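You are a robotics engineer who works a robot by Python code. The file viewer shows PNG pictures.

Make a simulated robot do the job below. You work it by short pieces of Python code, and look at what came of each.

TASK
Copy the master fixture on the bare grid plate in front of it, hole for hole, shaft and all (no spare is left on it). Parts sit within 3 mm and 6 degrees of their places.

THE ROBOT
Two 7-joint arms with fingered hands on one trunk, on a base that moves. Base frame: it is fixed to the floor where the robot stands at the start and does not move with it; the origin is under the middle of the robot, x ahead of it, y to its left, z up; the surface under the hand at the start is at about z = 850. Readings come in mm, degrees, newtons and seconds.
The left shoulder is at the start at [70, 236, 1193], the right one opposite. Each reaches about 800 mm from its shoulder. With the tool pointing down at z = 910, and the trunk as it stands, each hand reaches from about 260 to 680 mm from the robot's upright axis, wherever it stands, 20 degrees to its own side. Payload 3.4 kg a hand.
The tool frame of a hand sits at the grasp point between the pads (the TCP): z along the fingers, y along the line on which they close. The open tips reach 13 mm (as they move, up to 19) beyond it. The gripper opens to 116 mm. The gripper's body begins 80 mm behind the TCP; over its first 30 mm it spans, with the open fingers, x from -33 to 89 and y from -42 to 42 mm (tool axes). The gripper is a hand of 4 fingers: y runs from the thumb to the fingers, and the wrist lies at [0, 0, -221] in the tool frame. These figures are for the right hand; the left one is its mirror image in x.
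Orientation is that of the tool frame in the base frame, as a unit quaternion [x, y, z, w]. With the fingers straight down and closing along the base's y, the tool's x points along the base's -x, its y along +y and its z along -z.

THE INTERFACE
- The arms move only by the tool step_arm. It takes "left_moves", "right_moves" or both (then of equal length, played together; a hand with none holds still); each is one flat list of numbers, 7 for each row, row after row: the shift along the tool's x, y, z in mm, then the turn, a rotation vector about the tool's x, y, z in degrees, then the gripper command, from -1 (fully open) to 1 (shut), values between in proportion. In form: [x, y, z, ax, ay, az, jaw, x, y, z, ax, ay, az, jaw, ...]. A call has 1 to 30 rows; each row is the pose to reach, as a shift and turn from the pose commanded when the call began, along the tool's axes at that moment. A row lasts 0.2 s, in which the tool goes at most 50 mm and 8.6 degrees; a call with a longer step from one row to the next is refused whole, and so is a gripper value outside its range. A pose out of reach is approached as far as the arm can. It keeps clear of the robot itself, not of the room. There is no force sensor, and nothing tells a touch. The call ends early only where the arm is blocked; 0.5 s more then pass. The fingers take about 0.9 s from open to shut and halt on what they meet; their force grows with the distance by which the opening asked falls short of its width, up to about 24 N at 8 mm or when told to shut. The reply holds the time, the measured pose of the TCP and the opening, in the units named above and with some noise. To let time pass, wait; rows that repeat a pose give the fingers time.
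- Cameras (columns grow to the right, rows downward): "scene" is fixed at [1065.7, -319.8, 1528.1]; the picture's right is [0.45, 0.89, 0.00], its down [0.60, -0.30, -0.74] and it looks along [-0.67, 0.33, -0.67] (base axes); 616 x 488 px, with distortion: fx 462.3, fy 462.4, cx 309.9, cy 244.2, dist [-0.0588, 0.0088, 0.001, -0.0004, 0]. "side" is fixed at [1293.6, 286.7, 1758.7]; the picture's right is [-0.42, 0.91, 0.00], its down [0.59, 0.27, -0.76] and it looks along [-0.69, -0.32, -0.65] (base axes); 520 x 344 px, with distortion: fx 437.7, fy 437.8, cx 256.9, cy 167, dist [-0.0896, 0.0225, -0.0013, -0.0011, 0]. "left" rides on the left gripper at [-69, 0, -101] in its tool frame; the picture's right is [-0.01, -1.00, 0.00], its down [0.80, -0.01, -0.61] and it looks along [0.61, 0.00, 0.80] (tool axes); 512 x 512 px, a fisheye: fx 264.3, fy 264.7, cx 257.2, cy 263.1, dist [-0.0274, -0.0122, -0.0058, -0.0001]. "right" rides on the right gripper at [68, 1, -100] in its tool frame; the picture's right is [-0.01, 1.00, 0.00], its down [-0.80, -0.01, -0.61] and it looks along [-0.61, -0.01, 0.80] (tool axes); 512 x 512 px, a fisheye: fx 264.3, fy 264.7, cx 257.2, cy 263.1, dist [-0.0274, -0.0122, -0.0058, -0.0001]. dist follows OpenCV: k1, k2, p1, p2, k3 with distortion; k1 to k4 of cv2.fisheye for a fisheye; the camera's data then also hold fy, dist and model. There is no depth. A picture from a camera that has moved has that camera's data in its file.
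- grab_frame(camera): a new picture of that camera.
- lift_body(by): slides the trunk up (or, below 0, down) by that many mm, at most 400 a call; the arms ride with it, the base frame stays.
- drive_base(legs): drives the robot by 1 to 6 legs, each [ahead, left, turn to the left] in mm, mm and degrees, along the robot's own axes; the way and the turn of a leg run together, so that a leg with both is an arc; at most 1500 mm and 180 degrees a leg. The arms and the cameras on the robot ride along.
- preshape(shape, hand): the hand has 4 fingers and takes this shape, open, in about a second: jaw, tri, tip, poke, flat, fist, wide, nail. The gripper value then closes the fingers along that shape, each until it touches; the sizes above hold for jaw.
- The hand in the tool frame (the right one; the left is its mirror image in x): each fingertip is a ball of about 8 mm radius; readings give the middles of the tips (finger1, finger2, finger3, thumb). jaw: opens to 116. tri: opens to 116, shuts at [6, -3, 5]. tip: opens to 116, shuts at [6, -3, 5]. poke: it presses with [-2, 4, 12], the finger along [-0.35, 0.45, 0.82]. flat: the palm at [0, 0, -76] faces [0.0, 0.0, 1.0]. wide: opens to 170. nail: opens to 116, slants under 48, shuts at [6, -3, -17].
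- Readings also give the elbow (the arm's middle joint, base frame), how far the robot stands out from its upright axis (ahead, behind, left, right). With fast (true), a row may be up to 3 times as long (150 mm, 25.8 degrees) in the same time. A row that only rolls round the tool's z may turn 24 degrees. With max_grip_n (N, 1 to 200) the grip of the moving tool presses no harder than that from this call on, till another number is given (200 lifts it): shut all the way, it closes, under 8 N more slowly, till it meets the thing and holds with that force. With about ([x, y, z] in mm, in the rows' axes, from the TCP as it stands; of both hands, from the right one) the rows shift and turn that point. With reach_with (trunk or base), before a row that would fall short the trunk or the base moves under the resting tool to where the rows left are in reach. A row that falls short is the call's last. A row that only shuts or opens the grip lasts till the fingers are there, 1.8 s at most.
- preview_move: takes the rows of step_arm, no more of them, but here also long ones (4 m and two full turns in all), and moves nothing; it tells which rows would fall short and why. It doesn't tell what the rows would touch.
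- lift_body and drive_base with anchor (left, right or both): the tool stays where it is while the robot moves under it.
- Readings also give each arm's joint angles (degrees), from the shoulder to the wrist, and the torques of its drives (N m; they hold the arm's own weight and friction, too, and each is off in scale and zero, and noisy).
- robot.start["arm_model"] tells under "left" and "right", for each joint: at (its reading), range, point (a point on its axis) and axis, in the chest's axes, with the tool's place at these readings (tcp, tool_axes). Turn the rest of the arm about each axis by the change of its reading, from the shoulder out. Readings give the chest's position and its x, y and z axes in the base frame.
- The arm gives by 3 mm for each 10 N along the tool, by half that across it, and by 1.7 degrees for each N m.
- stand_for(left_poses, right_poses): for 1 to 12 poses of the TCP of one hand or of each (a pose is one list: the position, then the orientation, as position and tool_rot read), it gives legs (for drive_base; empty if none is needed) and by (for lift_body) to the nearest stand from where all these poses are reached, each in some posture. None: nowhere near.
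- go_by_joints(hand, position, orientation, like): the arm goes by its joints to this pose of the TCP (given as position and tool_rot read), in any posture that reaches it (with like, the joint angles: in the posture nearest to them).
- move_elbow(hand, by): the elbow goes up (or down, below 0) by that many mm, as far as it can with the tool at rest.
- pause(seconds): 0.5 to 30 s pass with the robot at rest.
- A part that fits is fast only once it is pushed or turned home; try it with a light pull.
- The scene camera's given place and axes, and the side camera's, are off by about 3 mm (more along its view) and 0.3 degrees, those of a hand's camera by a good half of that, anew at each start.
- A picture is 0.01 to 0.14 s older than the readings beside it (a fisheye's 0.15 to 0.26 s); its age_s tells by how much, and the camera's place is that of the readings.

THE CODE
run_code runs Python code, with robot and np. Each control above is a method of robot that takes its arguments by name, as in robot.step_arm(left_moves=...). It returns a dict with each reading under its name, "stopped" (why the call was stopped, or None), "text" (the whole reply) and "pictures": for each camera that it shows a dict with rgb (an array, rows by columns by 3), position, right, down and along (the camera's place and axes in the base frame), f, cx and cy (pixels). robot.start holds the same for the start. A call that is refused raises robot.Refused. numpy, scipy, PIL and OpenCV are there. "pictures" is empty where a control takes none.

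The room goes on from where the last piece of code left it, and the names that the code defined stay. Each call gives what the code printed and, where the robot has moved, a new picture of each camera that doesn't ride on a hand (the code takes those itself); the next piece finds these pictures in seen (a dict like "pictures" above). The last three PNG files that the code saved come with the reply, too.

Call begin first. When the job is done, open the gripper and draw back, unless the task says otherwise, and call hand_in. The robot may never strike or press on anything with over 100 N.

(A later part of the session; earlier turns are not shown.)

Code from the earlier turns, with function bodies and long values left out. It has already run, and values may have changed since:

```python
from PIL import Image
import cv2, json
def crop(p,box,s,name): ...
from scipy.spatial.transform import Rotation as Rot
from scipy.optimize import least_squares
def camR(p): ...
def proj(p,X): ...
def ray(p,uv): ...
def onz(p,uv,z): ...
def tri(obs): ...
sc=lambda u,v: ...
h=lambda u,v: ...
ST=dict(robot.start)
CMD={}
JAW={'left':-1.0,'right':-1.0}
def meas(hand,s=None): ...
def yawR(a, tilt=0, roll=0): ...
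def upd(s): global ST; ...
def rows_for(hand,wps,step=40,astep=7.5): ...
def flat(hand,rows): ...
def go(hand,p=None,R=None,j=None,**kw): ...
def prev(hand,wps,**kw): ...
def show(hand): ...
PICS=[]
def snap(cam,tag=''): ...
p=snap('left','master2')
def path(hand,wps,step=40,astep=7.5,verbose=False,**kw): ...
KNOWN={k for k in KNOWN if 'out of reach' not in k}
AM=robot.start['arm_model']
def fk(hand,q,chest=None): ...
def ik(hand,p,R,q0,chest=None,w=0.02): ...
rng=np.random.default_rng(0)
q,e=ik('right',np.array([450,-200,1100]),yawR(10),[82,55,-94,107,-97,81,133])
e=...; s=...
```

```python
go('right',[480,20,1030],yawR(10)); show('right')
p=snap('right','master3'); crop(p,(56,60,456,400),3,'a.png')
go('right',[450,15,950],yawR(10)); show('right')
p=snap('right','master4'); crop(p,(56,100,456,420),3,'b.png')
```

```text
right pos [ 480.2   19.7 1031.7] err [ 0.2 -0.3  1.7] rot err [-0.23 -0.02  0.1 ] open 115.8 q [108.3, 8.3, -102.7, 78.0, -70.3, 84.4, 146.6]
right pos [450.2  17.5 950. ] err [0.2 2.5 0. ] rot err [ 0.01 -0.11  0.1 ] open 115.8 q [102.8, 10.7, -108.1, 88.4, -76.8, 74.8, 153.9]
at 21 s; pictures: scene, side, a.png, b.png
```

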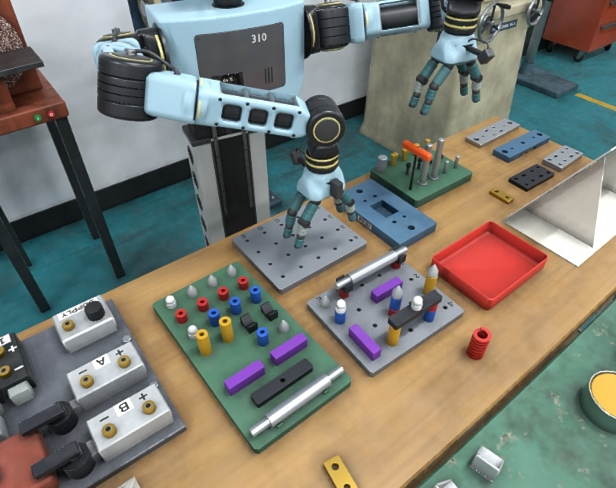

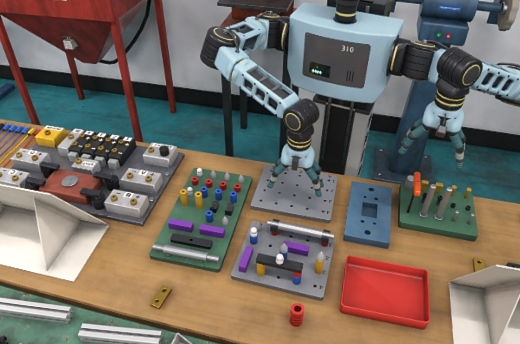

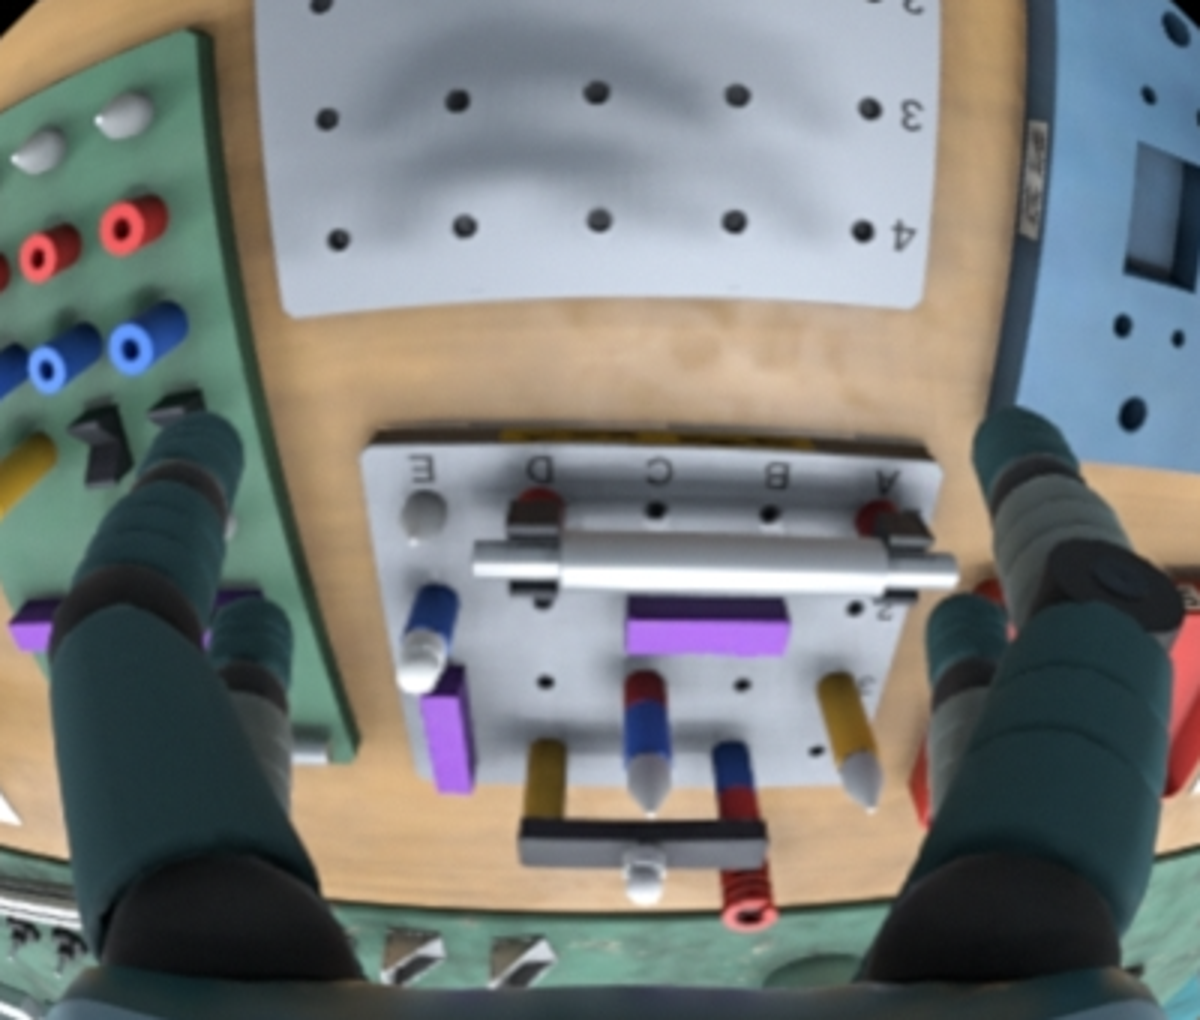

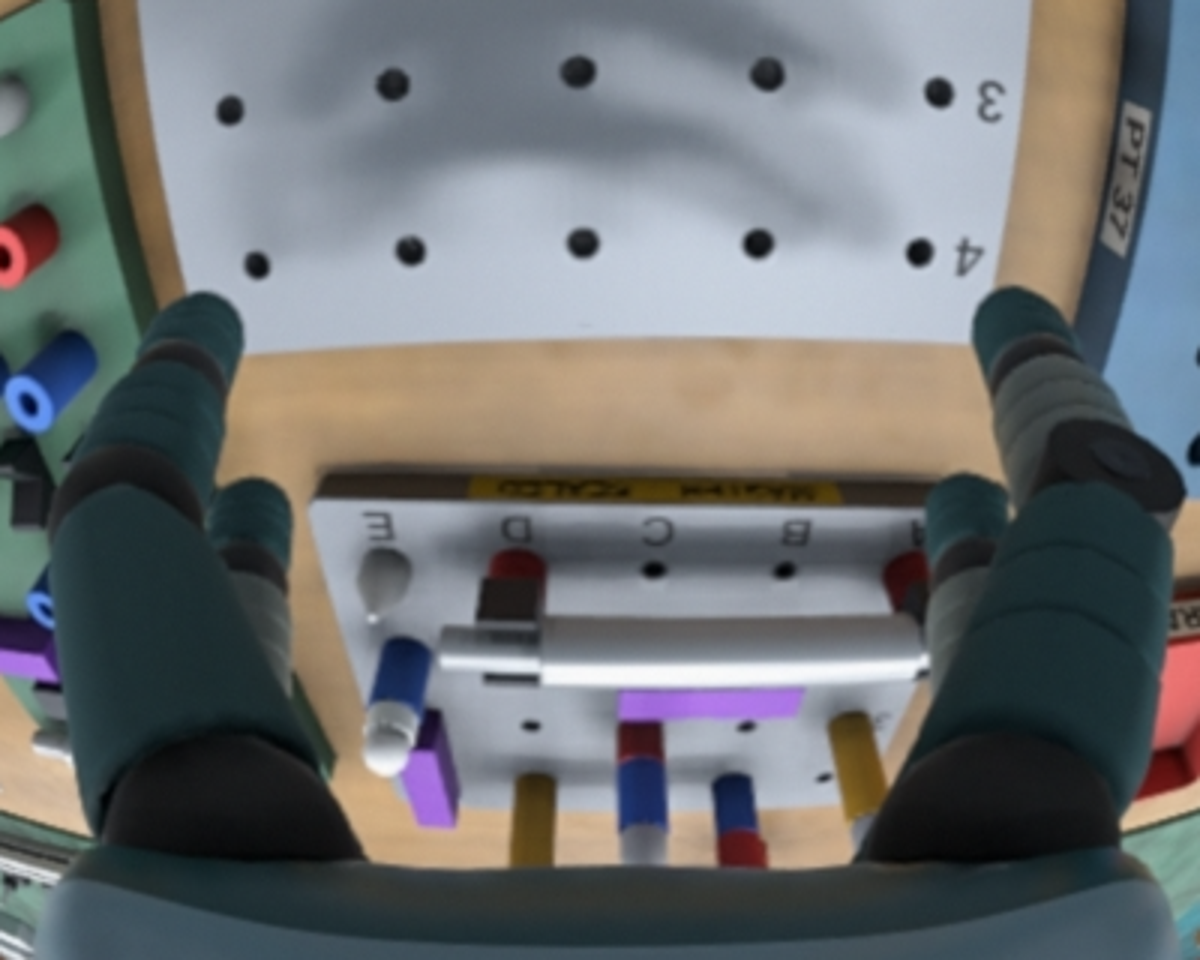

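```python
go('right',[430,0,1000],yawR(10)); show('right')
ims=[]
for shp in ['tip','tri','nail']:
    s=upd(robot.preshape(shape=shp,hand='right')); JAW['right']=-1
    print(shp,s['right_fingertips'],s['right_opening'])
    row=[]
    for j in [0.0,0.4,0.7,1.0]:
        path('right',[(None,None,j),(None,None,j),(None,None,j)])
        print('  ',j,ST['right_fingertips'],ST['right_opening'])
        if j in (0.4,0.7,1.0): row.append(snap('right',shp+str(j))['rgb'])
    ims.append(np.hstack(row))
    go('right',j=-1)
Image.fromarray(np.vstack(ims)).save('a.png')
```

```text
right pos [430.4   4.6 998.7] err [ 0.4  4.6 -1.3] rot err [ 0.12 -0.1   0.1 ] open 115.8 q [108.2, 15.7, -104.8, 96.2, -73.5, 78.7, 156.5]
tip [[19.5, 66.7, 5.2], [-18.7, 66.3, 5.2], [-18.2, -65.8, 4.7], [18.5, -65.9, 4.8]] 115.8
   0.0 [[18.8, 37.4, 5.4], [-19.6, 36.6, 5.6], [-19.1, -35.8, 4.6], [19.6, -36.5, 5.3]] 57.1
   0.4 [[19.4, 25.1, 3.9], [-18.1, 25.1, 3.4], [-19.2, -25.4, 4.4], [19.0, -25.2, 4.0]] 35.0
   0.7 [[19.1, 15.6, 4.3], [-19.2, 15.5, 5.0], [-19.3, -16.9, 4.8], [18.8, -16.6, 5.2]] 17.1
   1.0 [[19.2, 5.3, 4.2], [-19.7, 5.1, 4.0], [-19.4, -5.1, 3.6], [19.3, -3.9, 4.2]] 0.0
tri [[19.0, 66.0, 5.0], [-19.0, 66.1, 4.6], [-18.9, -66.4, 4.7], [18.2, -66.0, 5.8]] 115.6
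   0.0 [[18.9, 36.7, 4.2], [-18.7, 36.9, 4.4], [-19.5, -36.1, 3.6], [19.4, -35.7, 4.0]] 56.2
   0.4 [[18.4, 25.6, 5.4], [-18.6, 24.9, 4.9], [-18.3, -24.4, 5.2], [18.7, -26.0, 5.1]] 34.0
   0.7 [[19.2, 15.6, 4.2], [-19.3, 16.1, 3.9], [-18.8, -16.9, 5.1], [18.4, -15.4, 3.7]] 17.4
   1.0 [[19.2, 5.9, 4.9], [-19.0, 6.1, 5.0], [-19.3, -3.3, 3.8], [19.2, -2.7, 3.3]] 0.0
nail [[19.0, 66.3, 5.0], [-19.6, 65.7, 4.8], [-19.2, -65.7, 4.8], [18.3, -64.9, 3.4]] 115.7
   0.0 [[19.9, 37.0, -7.6], [-19.0, 37.4, -7.5], [-18.6, -36.7, -7.4], [18.8, -37.5, -6.7]] 58.4
   0.4 [[18.6, 25.0, -17.0], [-18.6, 24.3, -17.1], [-18.7, -23.7, -17.7], [19.1, -24.9, -16.8]] 34.0
   0.7 [[19.2, 17.2, -18.5], [-19.0, 17.1, -18.3], [-19.2, -15.8, -18.4], [19.9, -16.8, -16.6]] 17.4
   1.0 [[19.4, 5.2, -19.1], [-19.9, 5.0, -18.1], [-18.7, -5.2, -18.6], [19.7, -4.8, -19.5]] 0.1
at 46 s; pictures: scene, side, a.png
```

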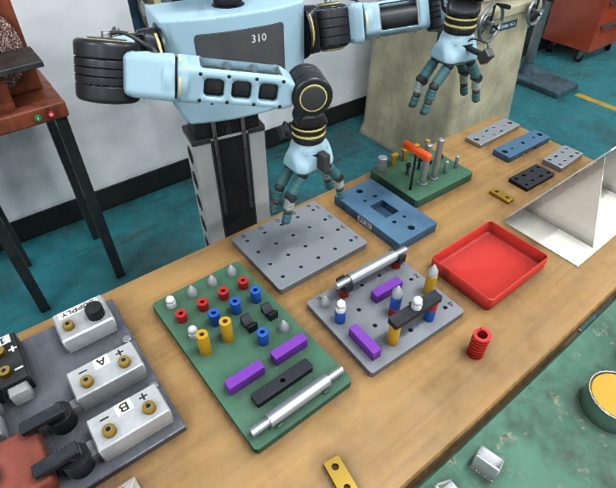

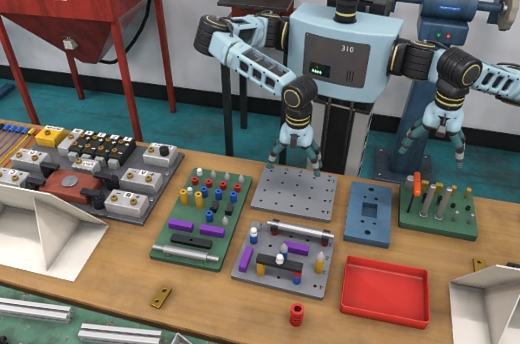

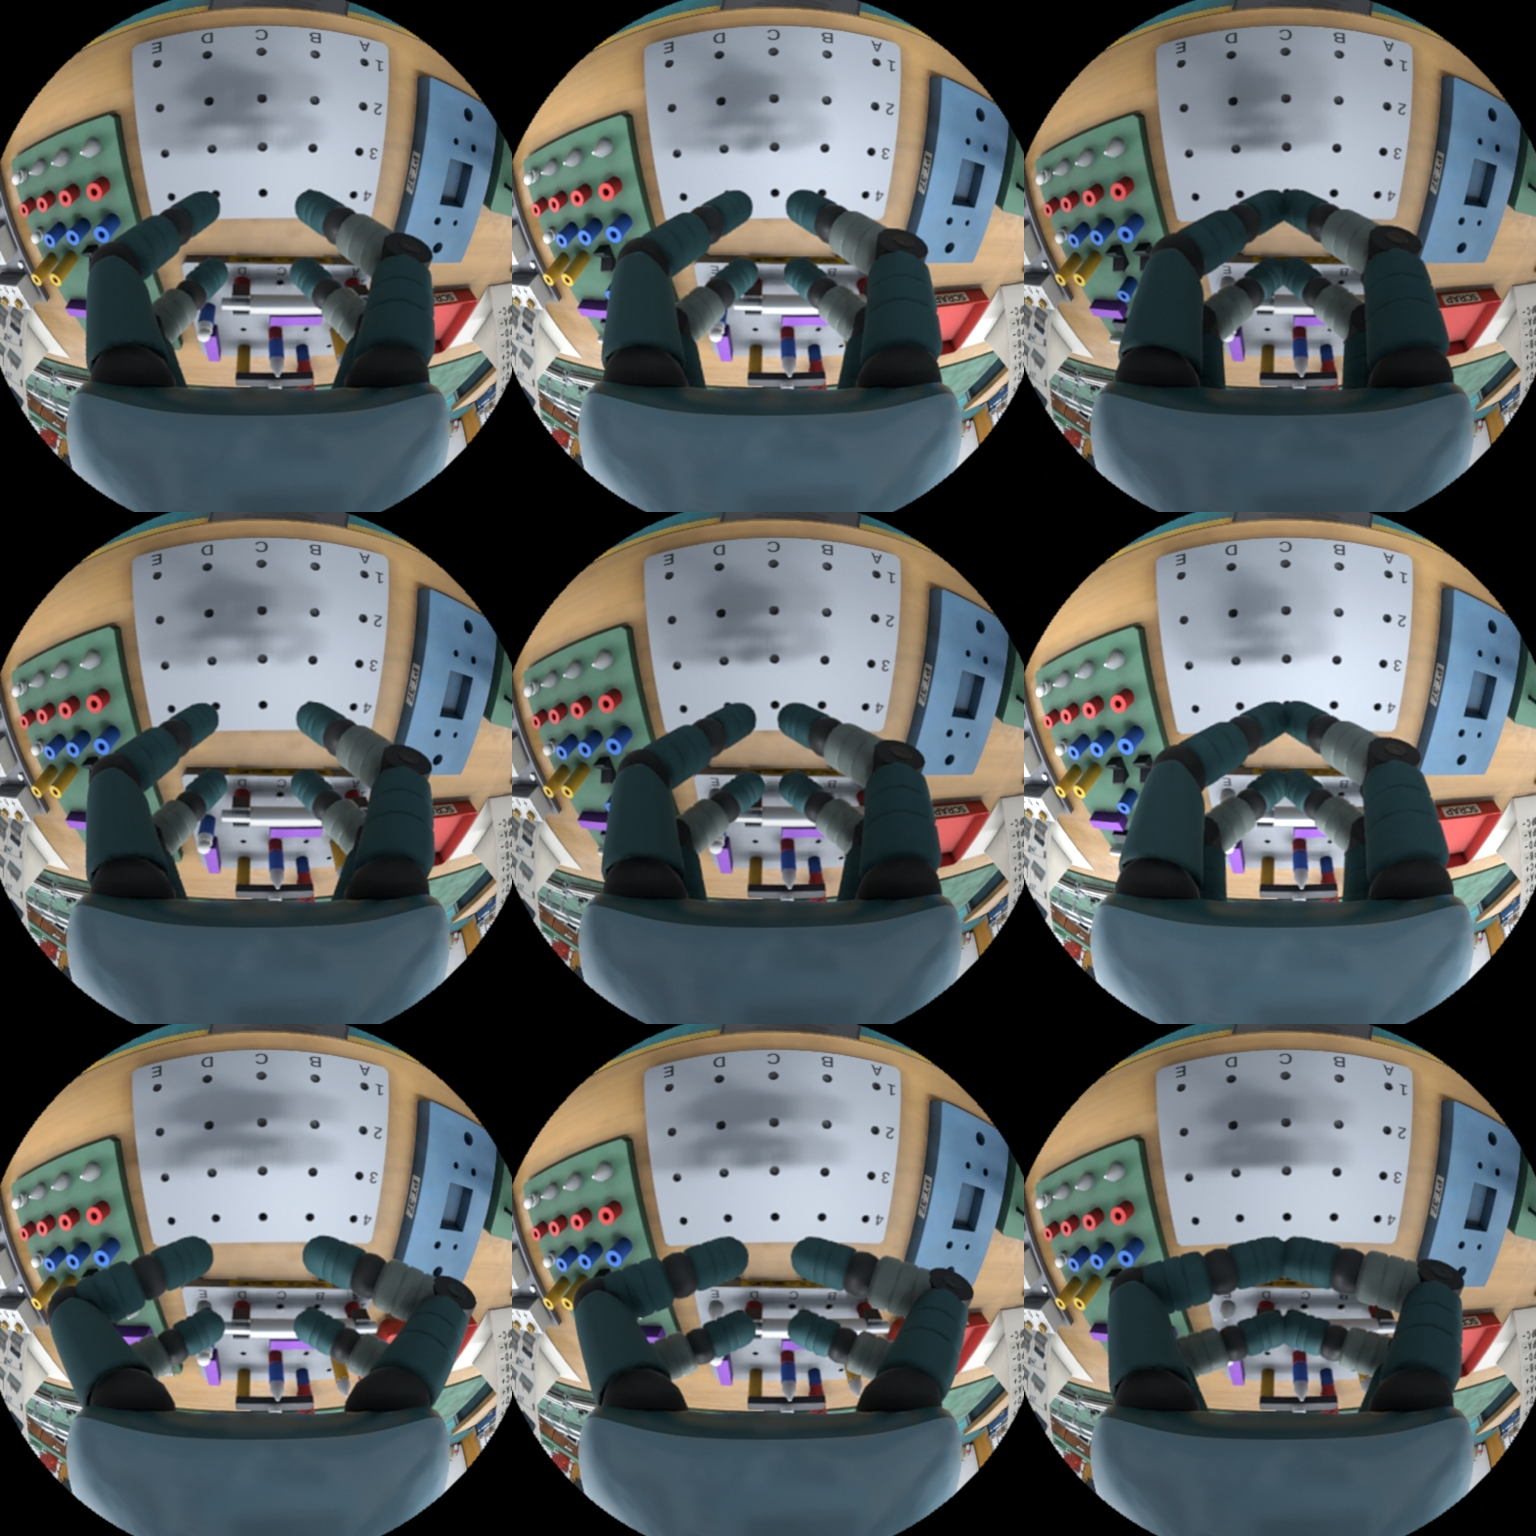

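```python
show('right')
s=upd(robot.preshape(shape='jaw',hand='right')); JAW['right']=-1; show('right')
def settle(t=0.5): upd(robot.pause(seconds=t))
CAL=[]
for pos,yw,tl in [([440,0,1000],10,0),([430,0,960],10,0),([420,0,1050],10,0),([390,30,990],100,0),([390,50,960],100,0),([350,0,990],190,0),([330,0,950],190,0),([400,-50,990],280,0)]:
    go('right',pos,yawR(yw,tl)); show('right'); settle(); show('right')
    CAL.append(snap('right','cal'))
Image.fromarray(np.vstack([np.hstack([c['rgb'] for c in CAL[:4]]),np.hstack([c['rgb'] for c in CAL[4:8]])])).save('a.png')
```

```text
right pos [429.1   3.4 998.5] err [-0.9  3.4 -1.5] rot err [0.  0.  0.1] open 115.3 q [108.3, 15.8, -104.7, 96.2, -73.4, 78.8, 156.4]
right pos [429.1   3.4 998.5] err [-0.9  3.4 -1.5] rot err [0.  0.  0.1] open 115.9 q [108.3, 15.8, -104.7, 96.2, -73.4, 78.8, 156.4]
right pos [439.7   1.3 999.4] err [-0.3  1.3 -0.6] rot err [0.1  0.12 0.1 ] open 115.9 q [107.8, 15.3, -104.7, 93.7, -73.2, 79.4, 154.5]
right pos [439.6   1.4 999.6] err [-0.4  1.4 -0.4] rot err [0.  0.  0.1] open 115.9 q [107.9, 15.3, -104.7, 93.8, -73.3, 79.3, 154.5]
right pos [431.1   0.1 959.5] err [ 1.1  0.1 -0.5] rot err [-0.1  -0.12  0.1 ] open 115.9 q [104.7, 15.4, -107.8, 96.3, -77.2, 75.0, 157.0]
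right pos [431.    0.1 959.5] err [ 1.   0.1 -0.5] rot err [-0.11 -0.01  0.1 ] open 115.9 q [104.7, 15.4, -107.8, 96.3, -77.2, 75.0, 156.9]
right pos [ 420.6   -0.2 1050.3] err [ 0.6 -0.2  0.3] rot err [0.  0.  0.1] open 115.9 q [112.5, 17.3, -100.4, 96.9, -69.2, 84.2, 156.4]
right pos [ 420.5   -0.2 1050.2] err [ 0.5 -0.2  0.2] rot err [-0.11 -0.01  0.1 ] open 115.9 q [112.5, 17.3, -100.4, 96.9, -69.2, 84.2, 156.4]
right pos [390.2  30.2 991.3] err [0.2 0.2 1.3] rot err [-0.1   0.24 -0.02] open 115.9 q [102.2, 13.0, -98.2, 100.3, -79.1, 82.6, 75.8]
right pos [390.2  30.2 991.3] err [0.2 0.2 1.3] rot err [-0.1   0.24 -0.02] open 115.9 q [102.2, 13.0, -98.2, 100.3, -79.1, 82.6, 75.9]
right pos [391.4  50.4 959.4] err [ 1.4  0.4 -0.6] rot err [-0.1   0.24 -0.02] open 115.9 q [99.0, 8.4, -100.6, 96.4, -81.9, 79.8, 76.5]
right pos [390.2  50.7 960.4] err [0.2 0.7 0.4] rot err [-0.1   0.24 -0.02] open 115.9 q [99.1, 8.4, -100.6, 96.4, -81.9, 79.9, 76.6]
right pos [349.8   0.  990.3] err [-0.2  0.   0.3] rot err [ 0.01 -0.11 -0.02] open 115.9 q [100.5, 20.4, -95.3, 113.8, -81.9, 84.5, -7.2]
right pos [349.9  -0.5 990.8] err [-0.1 -0.5  0.8] rot err [ 0.01 -0.11 -0.13] open 115.9 q [100.6, 20.5, -95.3, 113.9, -81.8, 84.5, -7.3]
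right pos [330.1  -1.3 950.7] err [ 0.1 -1.3  0.7] rot err [ 0.01 -0.11 -0.02] open 115.9 q [97.2, 20.1, -99.4, 118.0, -87.4, 80.7, -2.7]
right pos [330.2  -1.4 950.6] err [ 0.2 -1.4  0.6] rot err [ 0.01 -0.11 -0.13] open 115.9 q [97.2, 20.1, -99.4, 118.0, -87.4, 80.7, -2.7]
right pos [400.3 -49.1 990.3] err [0.3 0.9 0.3] rot err [-0.01  0.16 -0.02] open 115.9 q [97.2, 29.3, -94.2, 110.4, -84.3, 87.2, -109.3]
right pos [400.3 -49.  990.1] err [0.3 1.  0.1] rot err [-0.18  0.15 -0.02] open 115.9 q [97.2, 29.3, -94.3, 110.4, -84.3, 87.2, -109.2]
at 66 s; pictures: scene, side
```

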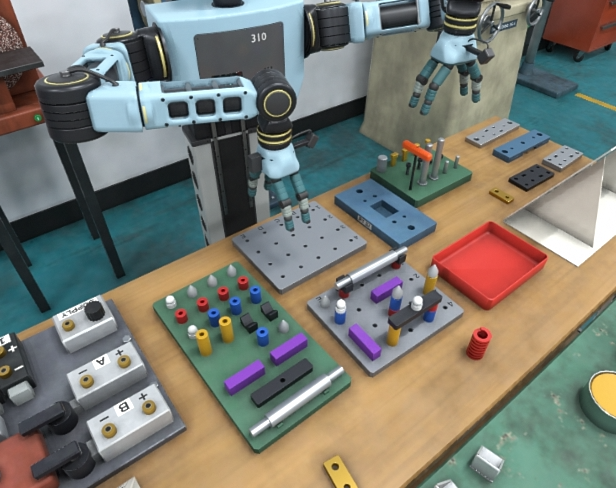

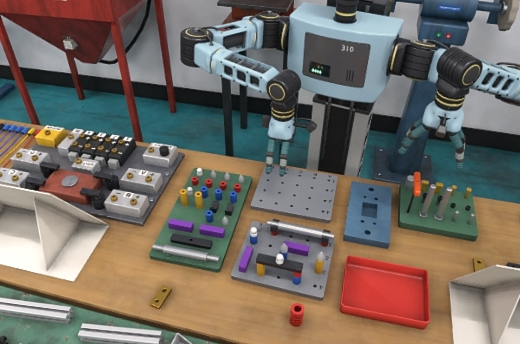

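```python
def rect(p,c,half,z,res=0.25,yaw=0):
    # top view: picture up = +x (turned by yaw), left = +y
    hx,hy=(half,half) if np.isscalar(half) else half
    a=np.arange(-hx,hx+1e-6,res); b=np.arange(-hy,hy+1e-6,res)
    A,B=np.meshgrid(-a,-b,indexing='ij'); cs,sn=np.cos(np.radians(yaw)),np.sin(np.radians(yaw))
    X=np.stack([c[0]+A*cs-B*sn,c[1]+A*sn+B*cs,np.full_like(A,z)],-1)
    uv=proj(p,X.reshape(-1,3)).reshape(A.shape+(2,)).astype(np.float32)
    return cv2.remap(p['rgb'],uv[...,0],uv[...,1],cv2.INTER_CUBIC),X
from scipy import ndimage as ndi
def findhole(p,X0,half=9,dbg=False):
    uv=proj(p,X0)[0]
    if np.hypot(uv[0]-256,uv[1]-256)>252 or uv[1]>380: return None
    im,X=rect(p,X0,half,X0[2]); g=im.astype(float).mean(2)
    bord=np.r_[g[0],g[-1],g[:,0],g[:,-1]]; bg=np.median(bord)
    if bg<70 or np.percentile(bord,3)<0.6*bg: return None
    lo=np.percentile(g,2); 
    if lo>0.62*bg: return None
    m=g<(0.70*bg); lab,n=ndi.label(m)
    if n==0: return None
    k=1+np.argmax(ndi.sum(m,lab,range(1,n+1))); m=ndi.binary_fill_holes(lab==k)
    if m[0].any() or m[-1].any() or m[:,0].any() or m[:,-1].any(): return None
    d=2*np.sqrt(m.sum()*0.0625/np.pi)
    if not 4.5<d<10: return None
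    C=X[m].mean(0); return proj(p,C)[0],d,C
COLS='ABCDE'
def gridpts(par):
    # par: x,y,z of A1, yaw, pitch
    cs,sn=np.cos(np.radians(par[3])),np.sin(np.radians(par[3]))
    return {COLS[i]+str(j+1):np.array([par[0]+par[4]*(j*cs+i*sn),par[1]+par[4]*(j*sn-i*cs),par[2]]) for i in range(5) for j in range(4)}
G=gridpts([304.5,73.5,867,10.5,45])
def tool_of(p):
    return p['meas']
# nominal hand-eye from the given data
Ts=[]
for c in CAL:
    tp,tR=c['meas']; Ts.append(np.r_[tR.inv().apply(c['position']-tp),(tR.inv()*Rot.from_matrix(camR(c).T)).as_rotvec()])
Ts=np.array(Ts); print(Ts.mean(0),Ts.std(0)*[1,1,1,57,57,57])
OBS=[]
for c in CAL:
    o={}
    for k,X in G.items():
        r_=findhole(c,X)
        if r_: o[k]=r_
    OBS.append(o); 
    E=np.array([o[k][2]-G[k] for k in o]); print(len(o),E.mean(0),E.std(0),np.mean([o[k][1] for k in o]))
```

```text
[ 68.64   0.55 -99.33  -0.51  -0.51   1.52] [0.7  0.83 0.7  0.05 0.1  0.07]
20 [0.04 2.43 0.  ] [0.32 0.32 0.  ] 8.451205015185643
19 [0.74 2.9  0.  ] [0.84 0.89 0.  ] 8.401736245558503
20 [0.13 2.17 0.  ] [0.58 0.61 0.  ] 8.353327754653948
20 [1.44 1.82 0.  ] [0.5  0.63 0.  ] 8.3377339585336
16 [2.22 1.52 0.  ] [0.64 0.57 0.  ] 8.325832914607226
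17 [3.18 2.48 0.  ] [0.48 0.49 0.  ] 8.28878703822878
16 [2.68 1.36 0.  ] [0.4  0.46 0.  ] 8.403896632404237
14 [2.85 3.74 0.  ] [0.49 0.74 0.  ] 8.38718180523742
at 66 s; pictures: none, as the robot has not moved
```

```python
print(Ts[:,:3])
def withpose(p,pos,Rc):
    q=dict(p); q['position']=pos; M=Rc.as_matrix(); q['right'],q['down'],q['along']=M[:,0],M[:,1],M[:,2]; return q
HE0=Ts.mean(0)
def camfrom(p,he,mode):
    if mode=='meas':
        tp,tR=p['meas']
    elif mode=='cmd':
        tp,tR=p['cmd']
    else:
        Rc=Rot.from_matrix(camR(p).T); tR=Rc*Rot.from_rotvec(HE0[3:]).inv(); tp=p['position']-tR.apply(HE0[:3])
    return withpose(p,tp+tR.apply(he[:3]),tR*Rot.from_rotvec(he[3:]))
for mode in ['meas','given','cmd']:
    def f(x):
        g=gridpts(x[6:11]); out=[]
        for c,o in zip(CAL,OBS):
            q=camfrom(c,x[:6],mode); out.append((proj(q,[g[k] for k in o])-np.array([o[k][0] for k in o])).ravel())
        return np.concatenate(out)
    r_=least_squares(f,np.r_[HE0,305,75,867,10.5,45],loss='soft_l1',f_scale=0.5,x_scale=[1,1,1,.01,.01,.01,1,1,1,.3,.3])
    print(mode,r_.x[:3],np.degrees(r_.x[3:6]-HE0[3:]),r_.x[6:],np.sqrt(np.mean(r_.fun**2)))
    if mode=='meas': XM=r_.x
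    if mode=='given': XG=r_.x
# per-picture PnP
g=gridpts(np.r_[XG[6:10],45])
for c,o in zip(CAL,OBS):
    q0=camfrom(c,XG[:6],'given'); Rc=Rot.from_matrix(camR(q0).T)
    def f(x): return (proj(withpose(c,q0['position']+x[:3],Rot.from_rotvec(np.radians(x[3:]))*Rc),[g[k] for k in o])-np.array([o[k][0] for k in o])).ravel()
    r_=least_squares(f,np.zeros(6),loss='soft_l1',f_scale=0.3); print(r_.x,np.sqrt(np.mean(r_.fun**2)), 'meas-given',camfrom(c,XG[:6],'meas')['position']-q0['position'])
```

```text
[[  69.37    1.18 -100.9 ]
 [  67.76    1.    -98.89]
 [  68.44    0.    -98.69]
 [  68.13    0.42  -99.33]
 [  68.21   -0.58  -98.93]
 [  70.09   -0.31  -99.36]
 [  68.52    0.54  -99.86]
 [  68.56    2.16  -98.68]]
meas [  67.11   -0.13 -110.61] [-0.03  0.31 -0.7 ] [305.94  73.46 878.39  11.19  44.5 ] 0.27747749313350034
given [ 69.    -1.29 -14.78] [-0.57  0.1  -0.5 ] [305.59  75.53 780.07  10.94  45.09] 0.4716723909332615
cmd [  66.85    0.89 -153.36] [ 0.6  -0.35  2.06] [307.54  79.56 915.48   8.4   45.6 ] 0.6351457043673436
[ 2.    2.04 -1.1  -0.33  0.37 -0.09] 0.09711514901420426 meas-given [ 0.83 -0.47 -1.57]
[ 0.65  1.51  0.57 -0.35  0.23 -0.04] 0.116671330525276 meas-given [-0.65 -0.73  0.44]
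[ 0.88  2.21  0.31 -0.38  0.18  0.07] 0.07781078410679321 meas-given [-0.2   0.31  0.65]
[-0.6   0.76 -0.17 -0.32 -0.22 -0.12] 0.09229527472400509 meas-given [-0.11 -0.66  0.  ]
[-1.18  1.41  0.04 -0.44 -0.14 -0.03] 0.08836841621558421 meas-given [-1.13 -0.76  0.4 ]
[-2.04 -1.95 -0.41  0.42 -0.4  -0.03] 0.08719422728924754 meas-given [-1.23 -1.14 -0.03]
[-1.5  -0.9  -0.94  0.41 -0.36 -0.08] 0.07617849020905419 meas-given [ 0.14 -0.03 -0.53]
[ 0.94 -1.18  0.45  0.34  0.41 -0.01] 0.05414223083207797 meas-given [-1.53 -0.34  0.65]
at 66 s; pictures: none, as the robot has not moved
```

```python
for pos,yw,tl,rl in [([400,0,980],190,-25,0),([330,0,990],190,25,0),([340,0,990],190,0,20),([340,0,990],190,0,-20),([390,20,970],100,-25,0),([390,20,990],100,20,0)]:
    go('right',pos,yawR(yw,tl,rl)); settle(); show('right')
    c=snap('right','cal'); CAL.append(c)
G=gridpts([306,75,867,10.9,45])
OBS=[]
for c in CAL:
    o={}
    for k,X in G.items():
        r_=findhole(c,X)
        if r_: o[k]=r_
    OBS.append(o); print(len(o),end=' ')
def BA(pitch=None):
    n=len(CAL)
    def f(x):
        par=x[6:11].copy()
        if pitch: par[4]=pitch
        g=gridpts(par); out=[]
        for i,(c,o) in enumerate(zip(CAL,OBS)):
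            if not o: continue
            d=x[11+6*i:17+6*i]; tp,tR=c['meas']; tp=tp+d[:3]; tR=Rot.from_rotvec(np.radians(d[3:]))*tR
            q=withpose(c,tp+tR.apply(x[:3]),tR*Rot.from_rotvec(x[3:6]))
            out.append((proj(q,[g[k] for k in o])-np.array([o[k][0] for k in o])).ravel()/0.12)
        d=x[11:].reshape(-1,6); out.append((d/[.3,.3,.3,.1,.1,.1]).ravel())
        return np.concatenate(out)
    r_=least_squares(f,np.r_[HE0,306,75,867,10.9,45,np.zeros(6*n)],loss='soft_l1',x_scale='jac')
    print(r_.x[:3],np.degrees(r_.x[3:6]-HE0[3:]),r_.x[6:11],np.sqrt(np.mean(r_.fun**2))); print(r_.x[11:].reshape(-1,6))
    return r_.x
X1=BA(); 
HE=X1[:6]; GP=X1[6:11]
def toolview(p,x0,res=0.2):
    q=withpose(p,HE[:3],Rot.from_rotvec(HE[3:]))
    Z,Y=np.meshgrid(np.arange(-90,30,res),np.arange(-90,90,res),indexing='ij')
    uv=proj(q,np.stack([np.full_like(Y,x0),Y,Z],-1).reshape(-1,3)).reshape(Y.shape+(2,)).astype(np.float32)
    im=cv2.remap(p['rgb'],uv[...,0],uv[...,1],cv2.INTER_CUBIC); im=(255*(im/255.)**0.6).astype(np.uint8)
    for v in range(-90,91,10):
        cv2.line(im,(int((v+90)/res),0),(int((v+90)/res),im.shape[0]),(255,255,0) if v==0 else (200,200,200),1)
        cv2.line(im,(0,int((v+90)/res)),(im.shape[1],int((v+90)/res)),(255,255,0) if v==0 else (200,200,200),1)
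    return im
T={p['tag']:p for p in PICS}
Image.fromarray(np.vstack([toolview(T['tip0.4'],19),toolview(T['tip0.7'],19)])).save('a.png')
```

```text
right pos [399.8   0.8 981.2] err [-0.2  0.8  1.2] rot err [0.25 0.08 0.17] open 115.9 q [95.2, 9.2, -99.0, 76.7, -62.2, 96.9, -33.4]
right pos [328.2  -1.  990.5] err [-1.8 -1.   0.5] rot err [-0.06  0.19 -0.25] open 115.9 q [114.7, 17.0, -105.4, 135.2, -103.0, 75.7, 20.8]
right pos [340.8  -0.9 990.1] err [ 0.8 -0.9  0.1] rot err [ 0.11  0.03 -0.21] open 115.9 q [101.5, 36.3, -99.9, 123.9, -78.9, 62.8, -14.9]
right pos [340.    1.1 990.9] err [0.  1.1 0.9] rot err [ 0.13 -0.26 -0.28] open 115.9 q [111.7, 2.0, -105.7, 104.3, -73.2, 91.1, -3.3]
right pos [388.4  19.8 970.4] err [-1.6 -0.2  0.4] rot err [ 0.08  0.14 -0.08] open 115.9 q [106.0, 30.8, -110.2, 111.9, -69.4, 51.3, 61.9]
right pos [390.2  20.9 991.2] err [0.2 0.9 1.2] rot err [-0.12  0.1  -0.05] open 115.9 q [117.5, -5.2, -113.9, 89.9, -65.7, 85.8, 74.2]
20 19 20 20 18 20 18 20 20 20 17 19 16 19 [ 67.58  -0.03 -98.48] [ 0.01  0.06 -0.06] [306.11  75.23 864.68  10.49  44.86] 0.8033563115769644
[[-0.34  0.31  0.52  0.01  0.08  0.04]
 [-0.16  0.27  0.4   0.04  0.02  0.05]
 [-0.01  0.04 -0.19  0.04 -0.03  0.03]
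 [-0.03 -0.22  0.15  0.04  0.03 -0.07]
 [ 0.33  0.08 -0.01 -0.03  0.   -0.07]
 [ 0.3   0.16 -0.18  0.08 -0.   -0.01]
 [-0.53  0.11 -0.1   0.1   0.01 -0.02]
 [-0.04 -0.42 -0.22  0.07  0.01 -0.05]
 [ 0.87 -0.29  0.1  -0.04  0.18 -0.16]
 [-0.2   0.07  0.    0.04 -0.09  0.04]
 [-0.75  0.08  0.05  0.03  0.06  0.02]
 [ 0.27 -0.41 -0.42 -0.06  0.06  0.03]
 [ 0.87  0.04  0.74 -0.04  0.01  0.1 ]
 [-0.06 -0.09 -0.33  0.01  0.03  0.01]]
at 83 s; pictures: scene, side, a.png
```

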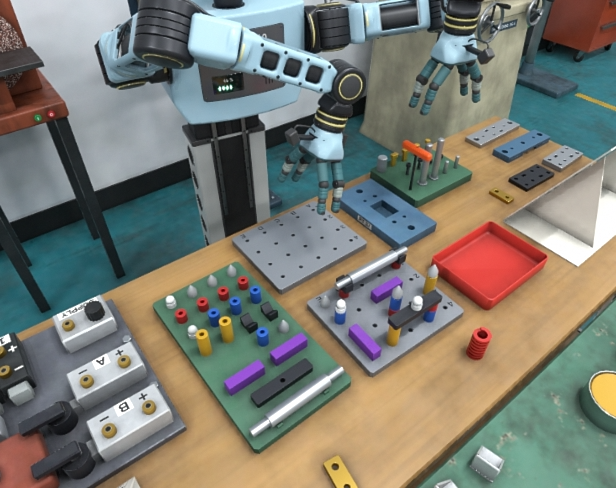

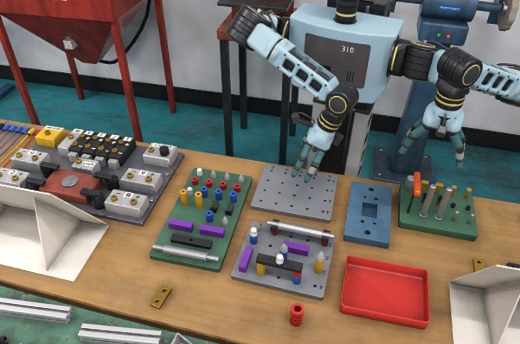

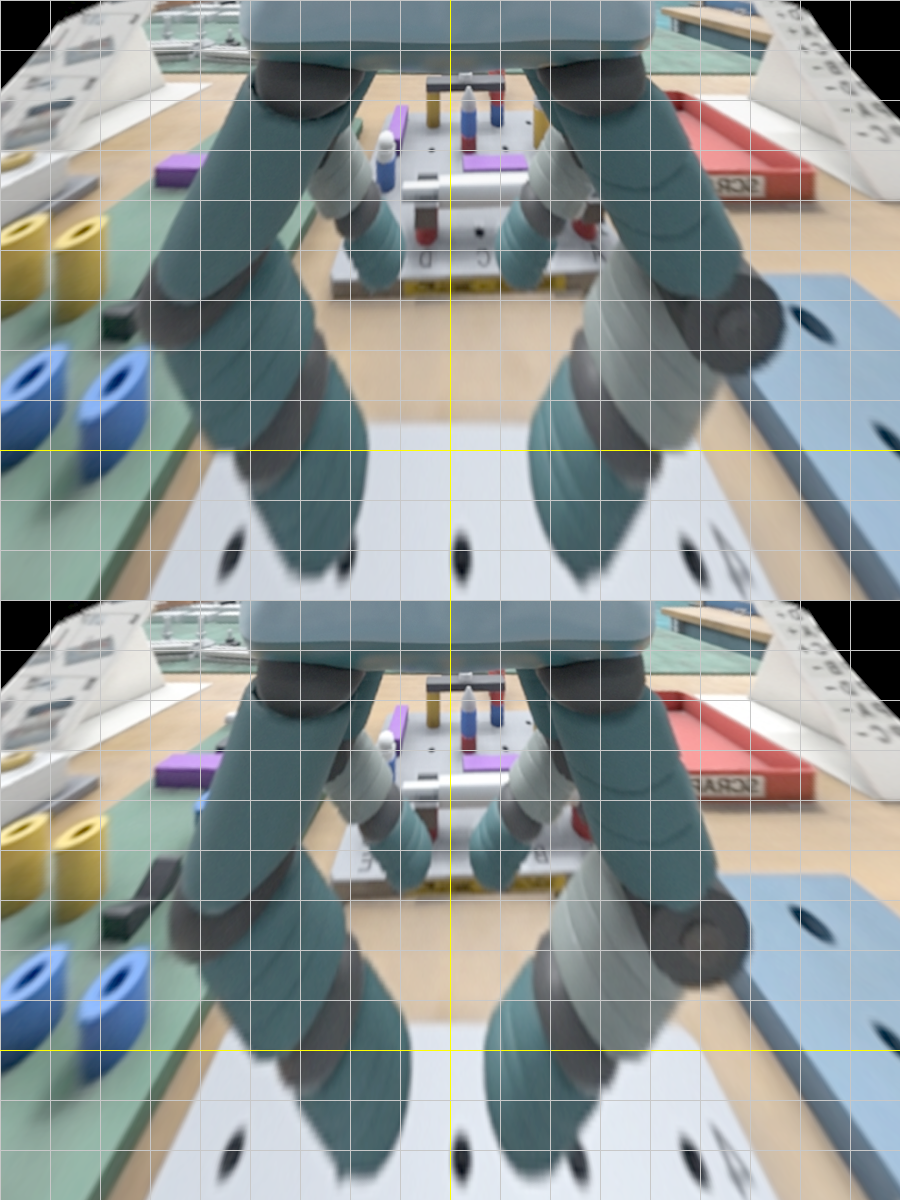

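```python
def fix(p):
    tp,tR=p['meas']; q=withpose(p,tp+tR.apply(HE[:3]),tR*Rot.from_rotvec(HE[3:6])); return q
def rsnap(tag='',wait=0.5):
    if wait: settle(wait)
    p=snap('right',tag); q=fix(p); PICS[-1]=q; return q
G=gridpts(GP)
TR=[]
go('right',[390,-50,1020],yawR(100))
for pos,yw in [([420,-150,1000],100),([420,-200,1000],190),([500,-185,1000],190),([590,-170,1000],190),([450,-260,1000],280),([560,-240,1000],280)]:
    go('right',pos,yawR(yw)); TR.append(rsnap('tray')); show('right')
crop(TR[0],(0,0,512,400),2.4,'a.png');crop(TR[2],(0,0,512,400),2.4,'b.png');crop(TR[3],(0,0,512,400),2.4,'c.png')
```

```text
right pos [ 419.5 -152.1  999.9] err [-0.5 -2.1 -0.1] rot err [-0.09  0.07  0.23] open 115.9 q [120.1, 43.7, -118.1, 115.4, -73.0, 75.7, 54.0]
right pos [ 419.3 -200.  1000.1] err [-0.7  0.   0.1] rot err [-0.24  0.09 -0.02] open 115.9 q [118.2, 53.8, -116.2, 117.0, -76.7, 80.3, -41.6]
right pos [ 499.7 -186.4  998.6] err [-0.3 -1.4 -1.4] rot err [-0.24  0.09 -0.02] open 115.9 q [111.9, 41.3, -113.3, 95.6, -74.4, 80.4, -50.2]
right pos [ 589.9 -169.6  999.8] err [-0.1  0.4 -0.2] rot err [-0.24  0.09 -0.02] open 115.9 q [104.8, 24.1, -111.2, 63.0, -71.1, 83.2, -64.6]
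right pos [ 450.4 -259.3  998.9] err [ 0.4  0.7 -1.1] rot err [-0.25  0.06 -0.02] open 115.9 q [111.6, 60.5, -110.6, 110.0, -81.0, 85.0, -142.7]
right pos [ 559.  -239.9 1000.1] err [-1.   0.1  0.1] rot err [-0.09  0.07 -0.18] open 115.9 q [104.2, 40.0, -106.9, 76.9, -77.7, 85.1, -155.0]
at 99 s; pictures: scene, side, a.png, b.png, c.png
```

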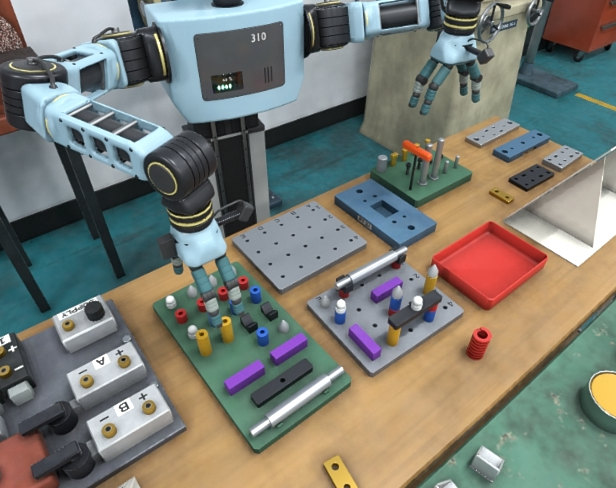

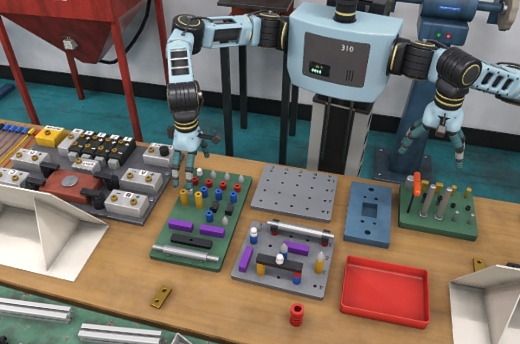

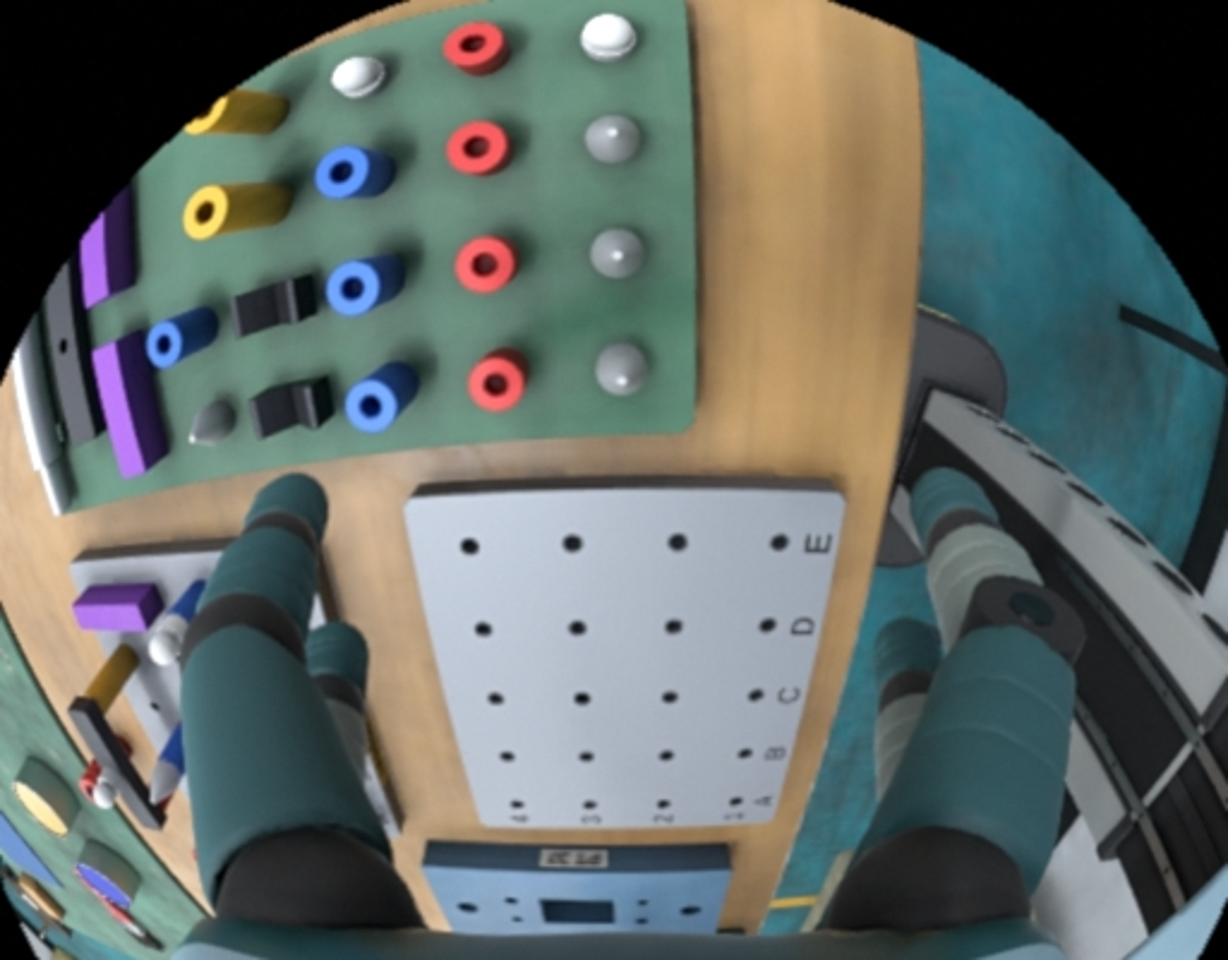

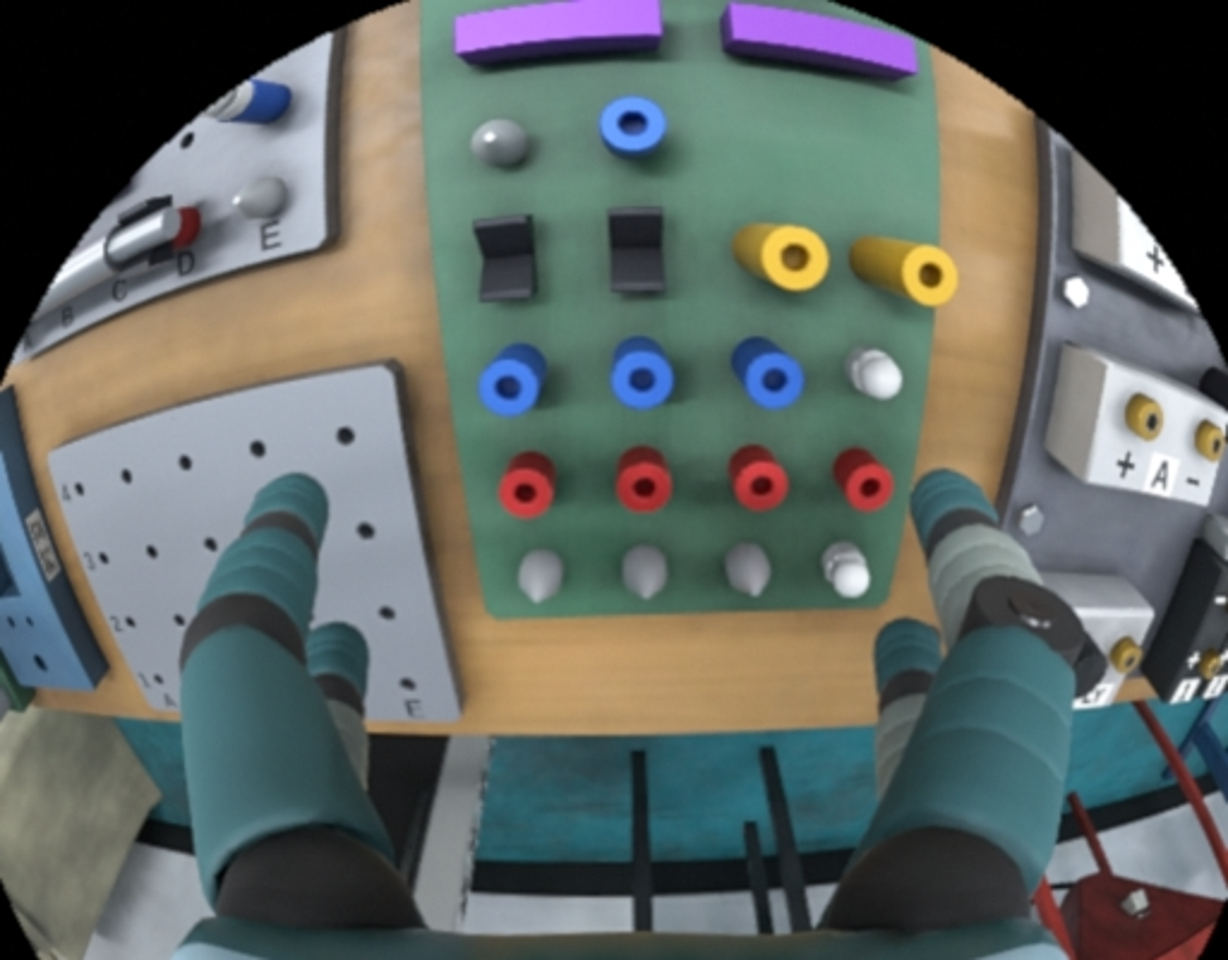

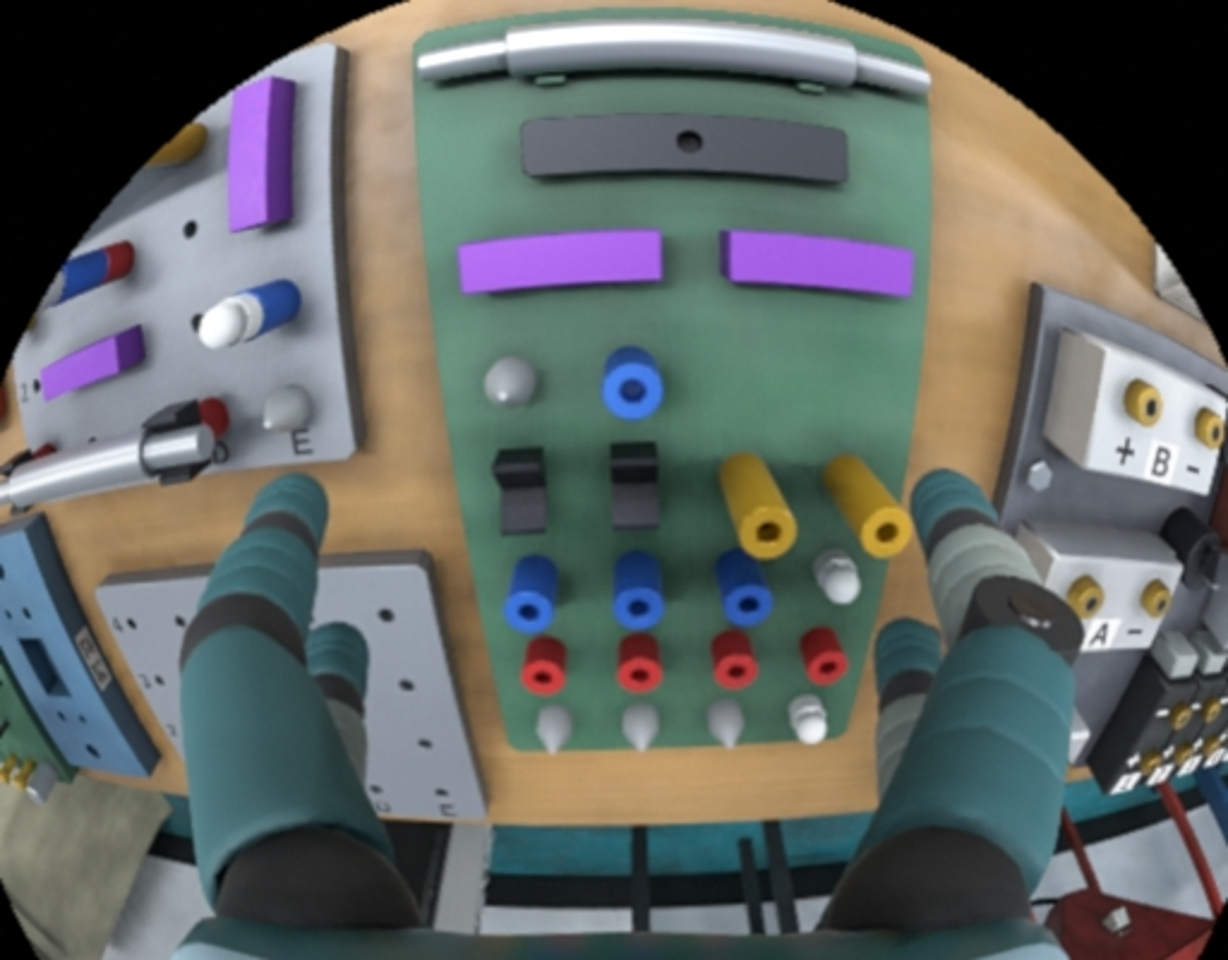

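```python
k24=lambda u,v:((u+.5)/2.4-.5,(v+.5)/2.4-.5)
clicks={'r0':[(496,384),(525,492),(543,677)],'r1':[(485,264),(645,486),(640,674)],'r2':[(479,147),(762,485),(735,670)],'r3':[(474,44),(868,485),(826,665)],
'b0':[(370,405),(508,387),(529,610)],'b1':[(353,288),(643,379),(638,606)],'b2':[(341,172),(774,379),(748,603)],'b3':[(163,344),(633,124),(632,390)],
'y0':[(205,212),(795,258),(768,531)],'y1':[None,(931,275),(886,531)],'bridge':[(63,346),None,(689,141)],
'c3tip':[(191,439),(488,138),(503,399)],'c1tip':[(617,256),(647,596),(642,748)],
'traycorner':[(692,428),(491,616),(510,749)],'v1a':[(238,338),(609,209),(611,458)],'v1b':[(309,317),(611,293),(612,526)]}
TP={}
for k,v in clicks.items():
    X,e=tri([(p,k24(*uv)) for p,uv in zip([TR[0],TR[2],TR[3]],v) if uv]); TP[k]=X; print(k,X,e)
crop(TR[1],(0,0,512,400),2.4,'a.png');crop(TR[4],(0,0,512,400),2.4,'b.png');crop(TR[5],(0,0,512,400),2.4,'c.png')
```

```text
r0 [ 463.59 -156.69  883.29] [array([-0.1, -0.2]), array([-0.8,  0.2]), array([ 0.5, -0.1])]
r1 [ 472.51 -199.85  883.14] [array([-0.2, -0.6]), array([-1.3,  0.3]), array([ 0.6, -0.1])]
r2 [ 480.89 -242.65  882.47] [array([-0.3, -0.8]), array([-1.7,  0.2]), array([ 0.7, -0. ])]
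r3 [ 490.28 -285.2   882.33] [array([-0.3, -0.6]), array([-1.2,  0.2]), array([ 0.4, -0.1])]
b0 [ 506.68 -147.87  892.98] [array([ 0.1, -0.1]), array([-0.7, -0.2]), array([0.5, 0.1])]
b1 [ 515.41 -190.72  892.65] [array([-0.1, -0.6]), array([-1.6, -0. ]), array([0.7, 0.1])]
b2 [ 524.48 -233.52  893.13] [array([-0.2, -0.7]), array([-1.3, -0. ]), array([0.3, 0. ])]
b3 [ 601.16 -172.93  893.26] [array([ 0. , -0.4]), array([-1.4, -0.3]), array([0.8, 0.2])]
y0 [ 567.08 -224.8   913.04] [array([-0.2, -0.8]), array([-1.5, -0.1]), array([0.3, 0.1])]
y1 [ 576.46 -267.89  913.97] [array([-1.1, -0.3]), array([0.9, 0.3])]
bridge [ 691.6  -175.93  875.99] [array([-0. , -0.2]), array([-0.3,  0. ])]
c3tip [ 591.4  -130.2   890.42] [array([-0.2, -0.1]), array([-0.6,  0.4]), array([ 0.4, -0.3])]
c1tip [ 429.7  -208.56  889.53] [array([ 0.1, -0.9]), array([-1.1, -0.6]), array([0.3, 0.4])]
traycorner [ 389.14 -144.1   863.17] [array([0.1, 0.6]), array([-1.2,  0.1]), array([ 1.4, -0.2])]
v1a [ 570.63 -170.55  880.39] [array([-0.2, -0.7]), array([-1.4,  0.1]), array([0.4, 0.1])]
v1b [ 540.36 -176.4   875.37] [array([-0.1,  0.1]), array([-1. ,  0.4]), array([ 0.9, -0.2])]
at 99 s; pictures: a.png, b.png, c.png
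```

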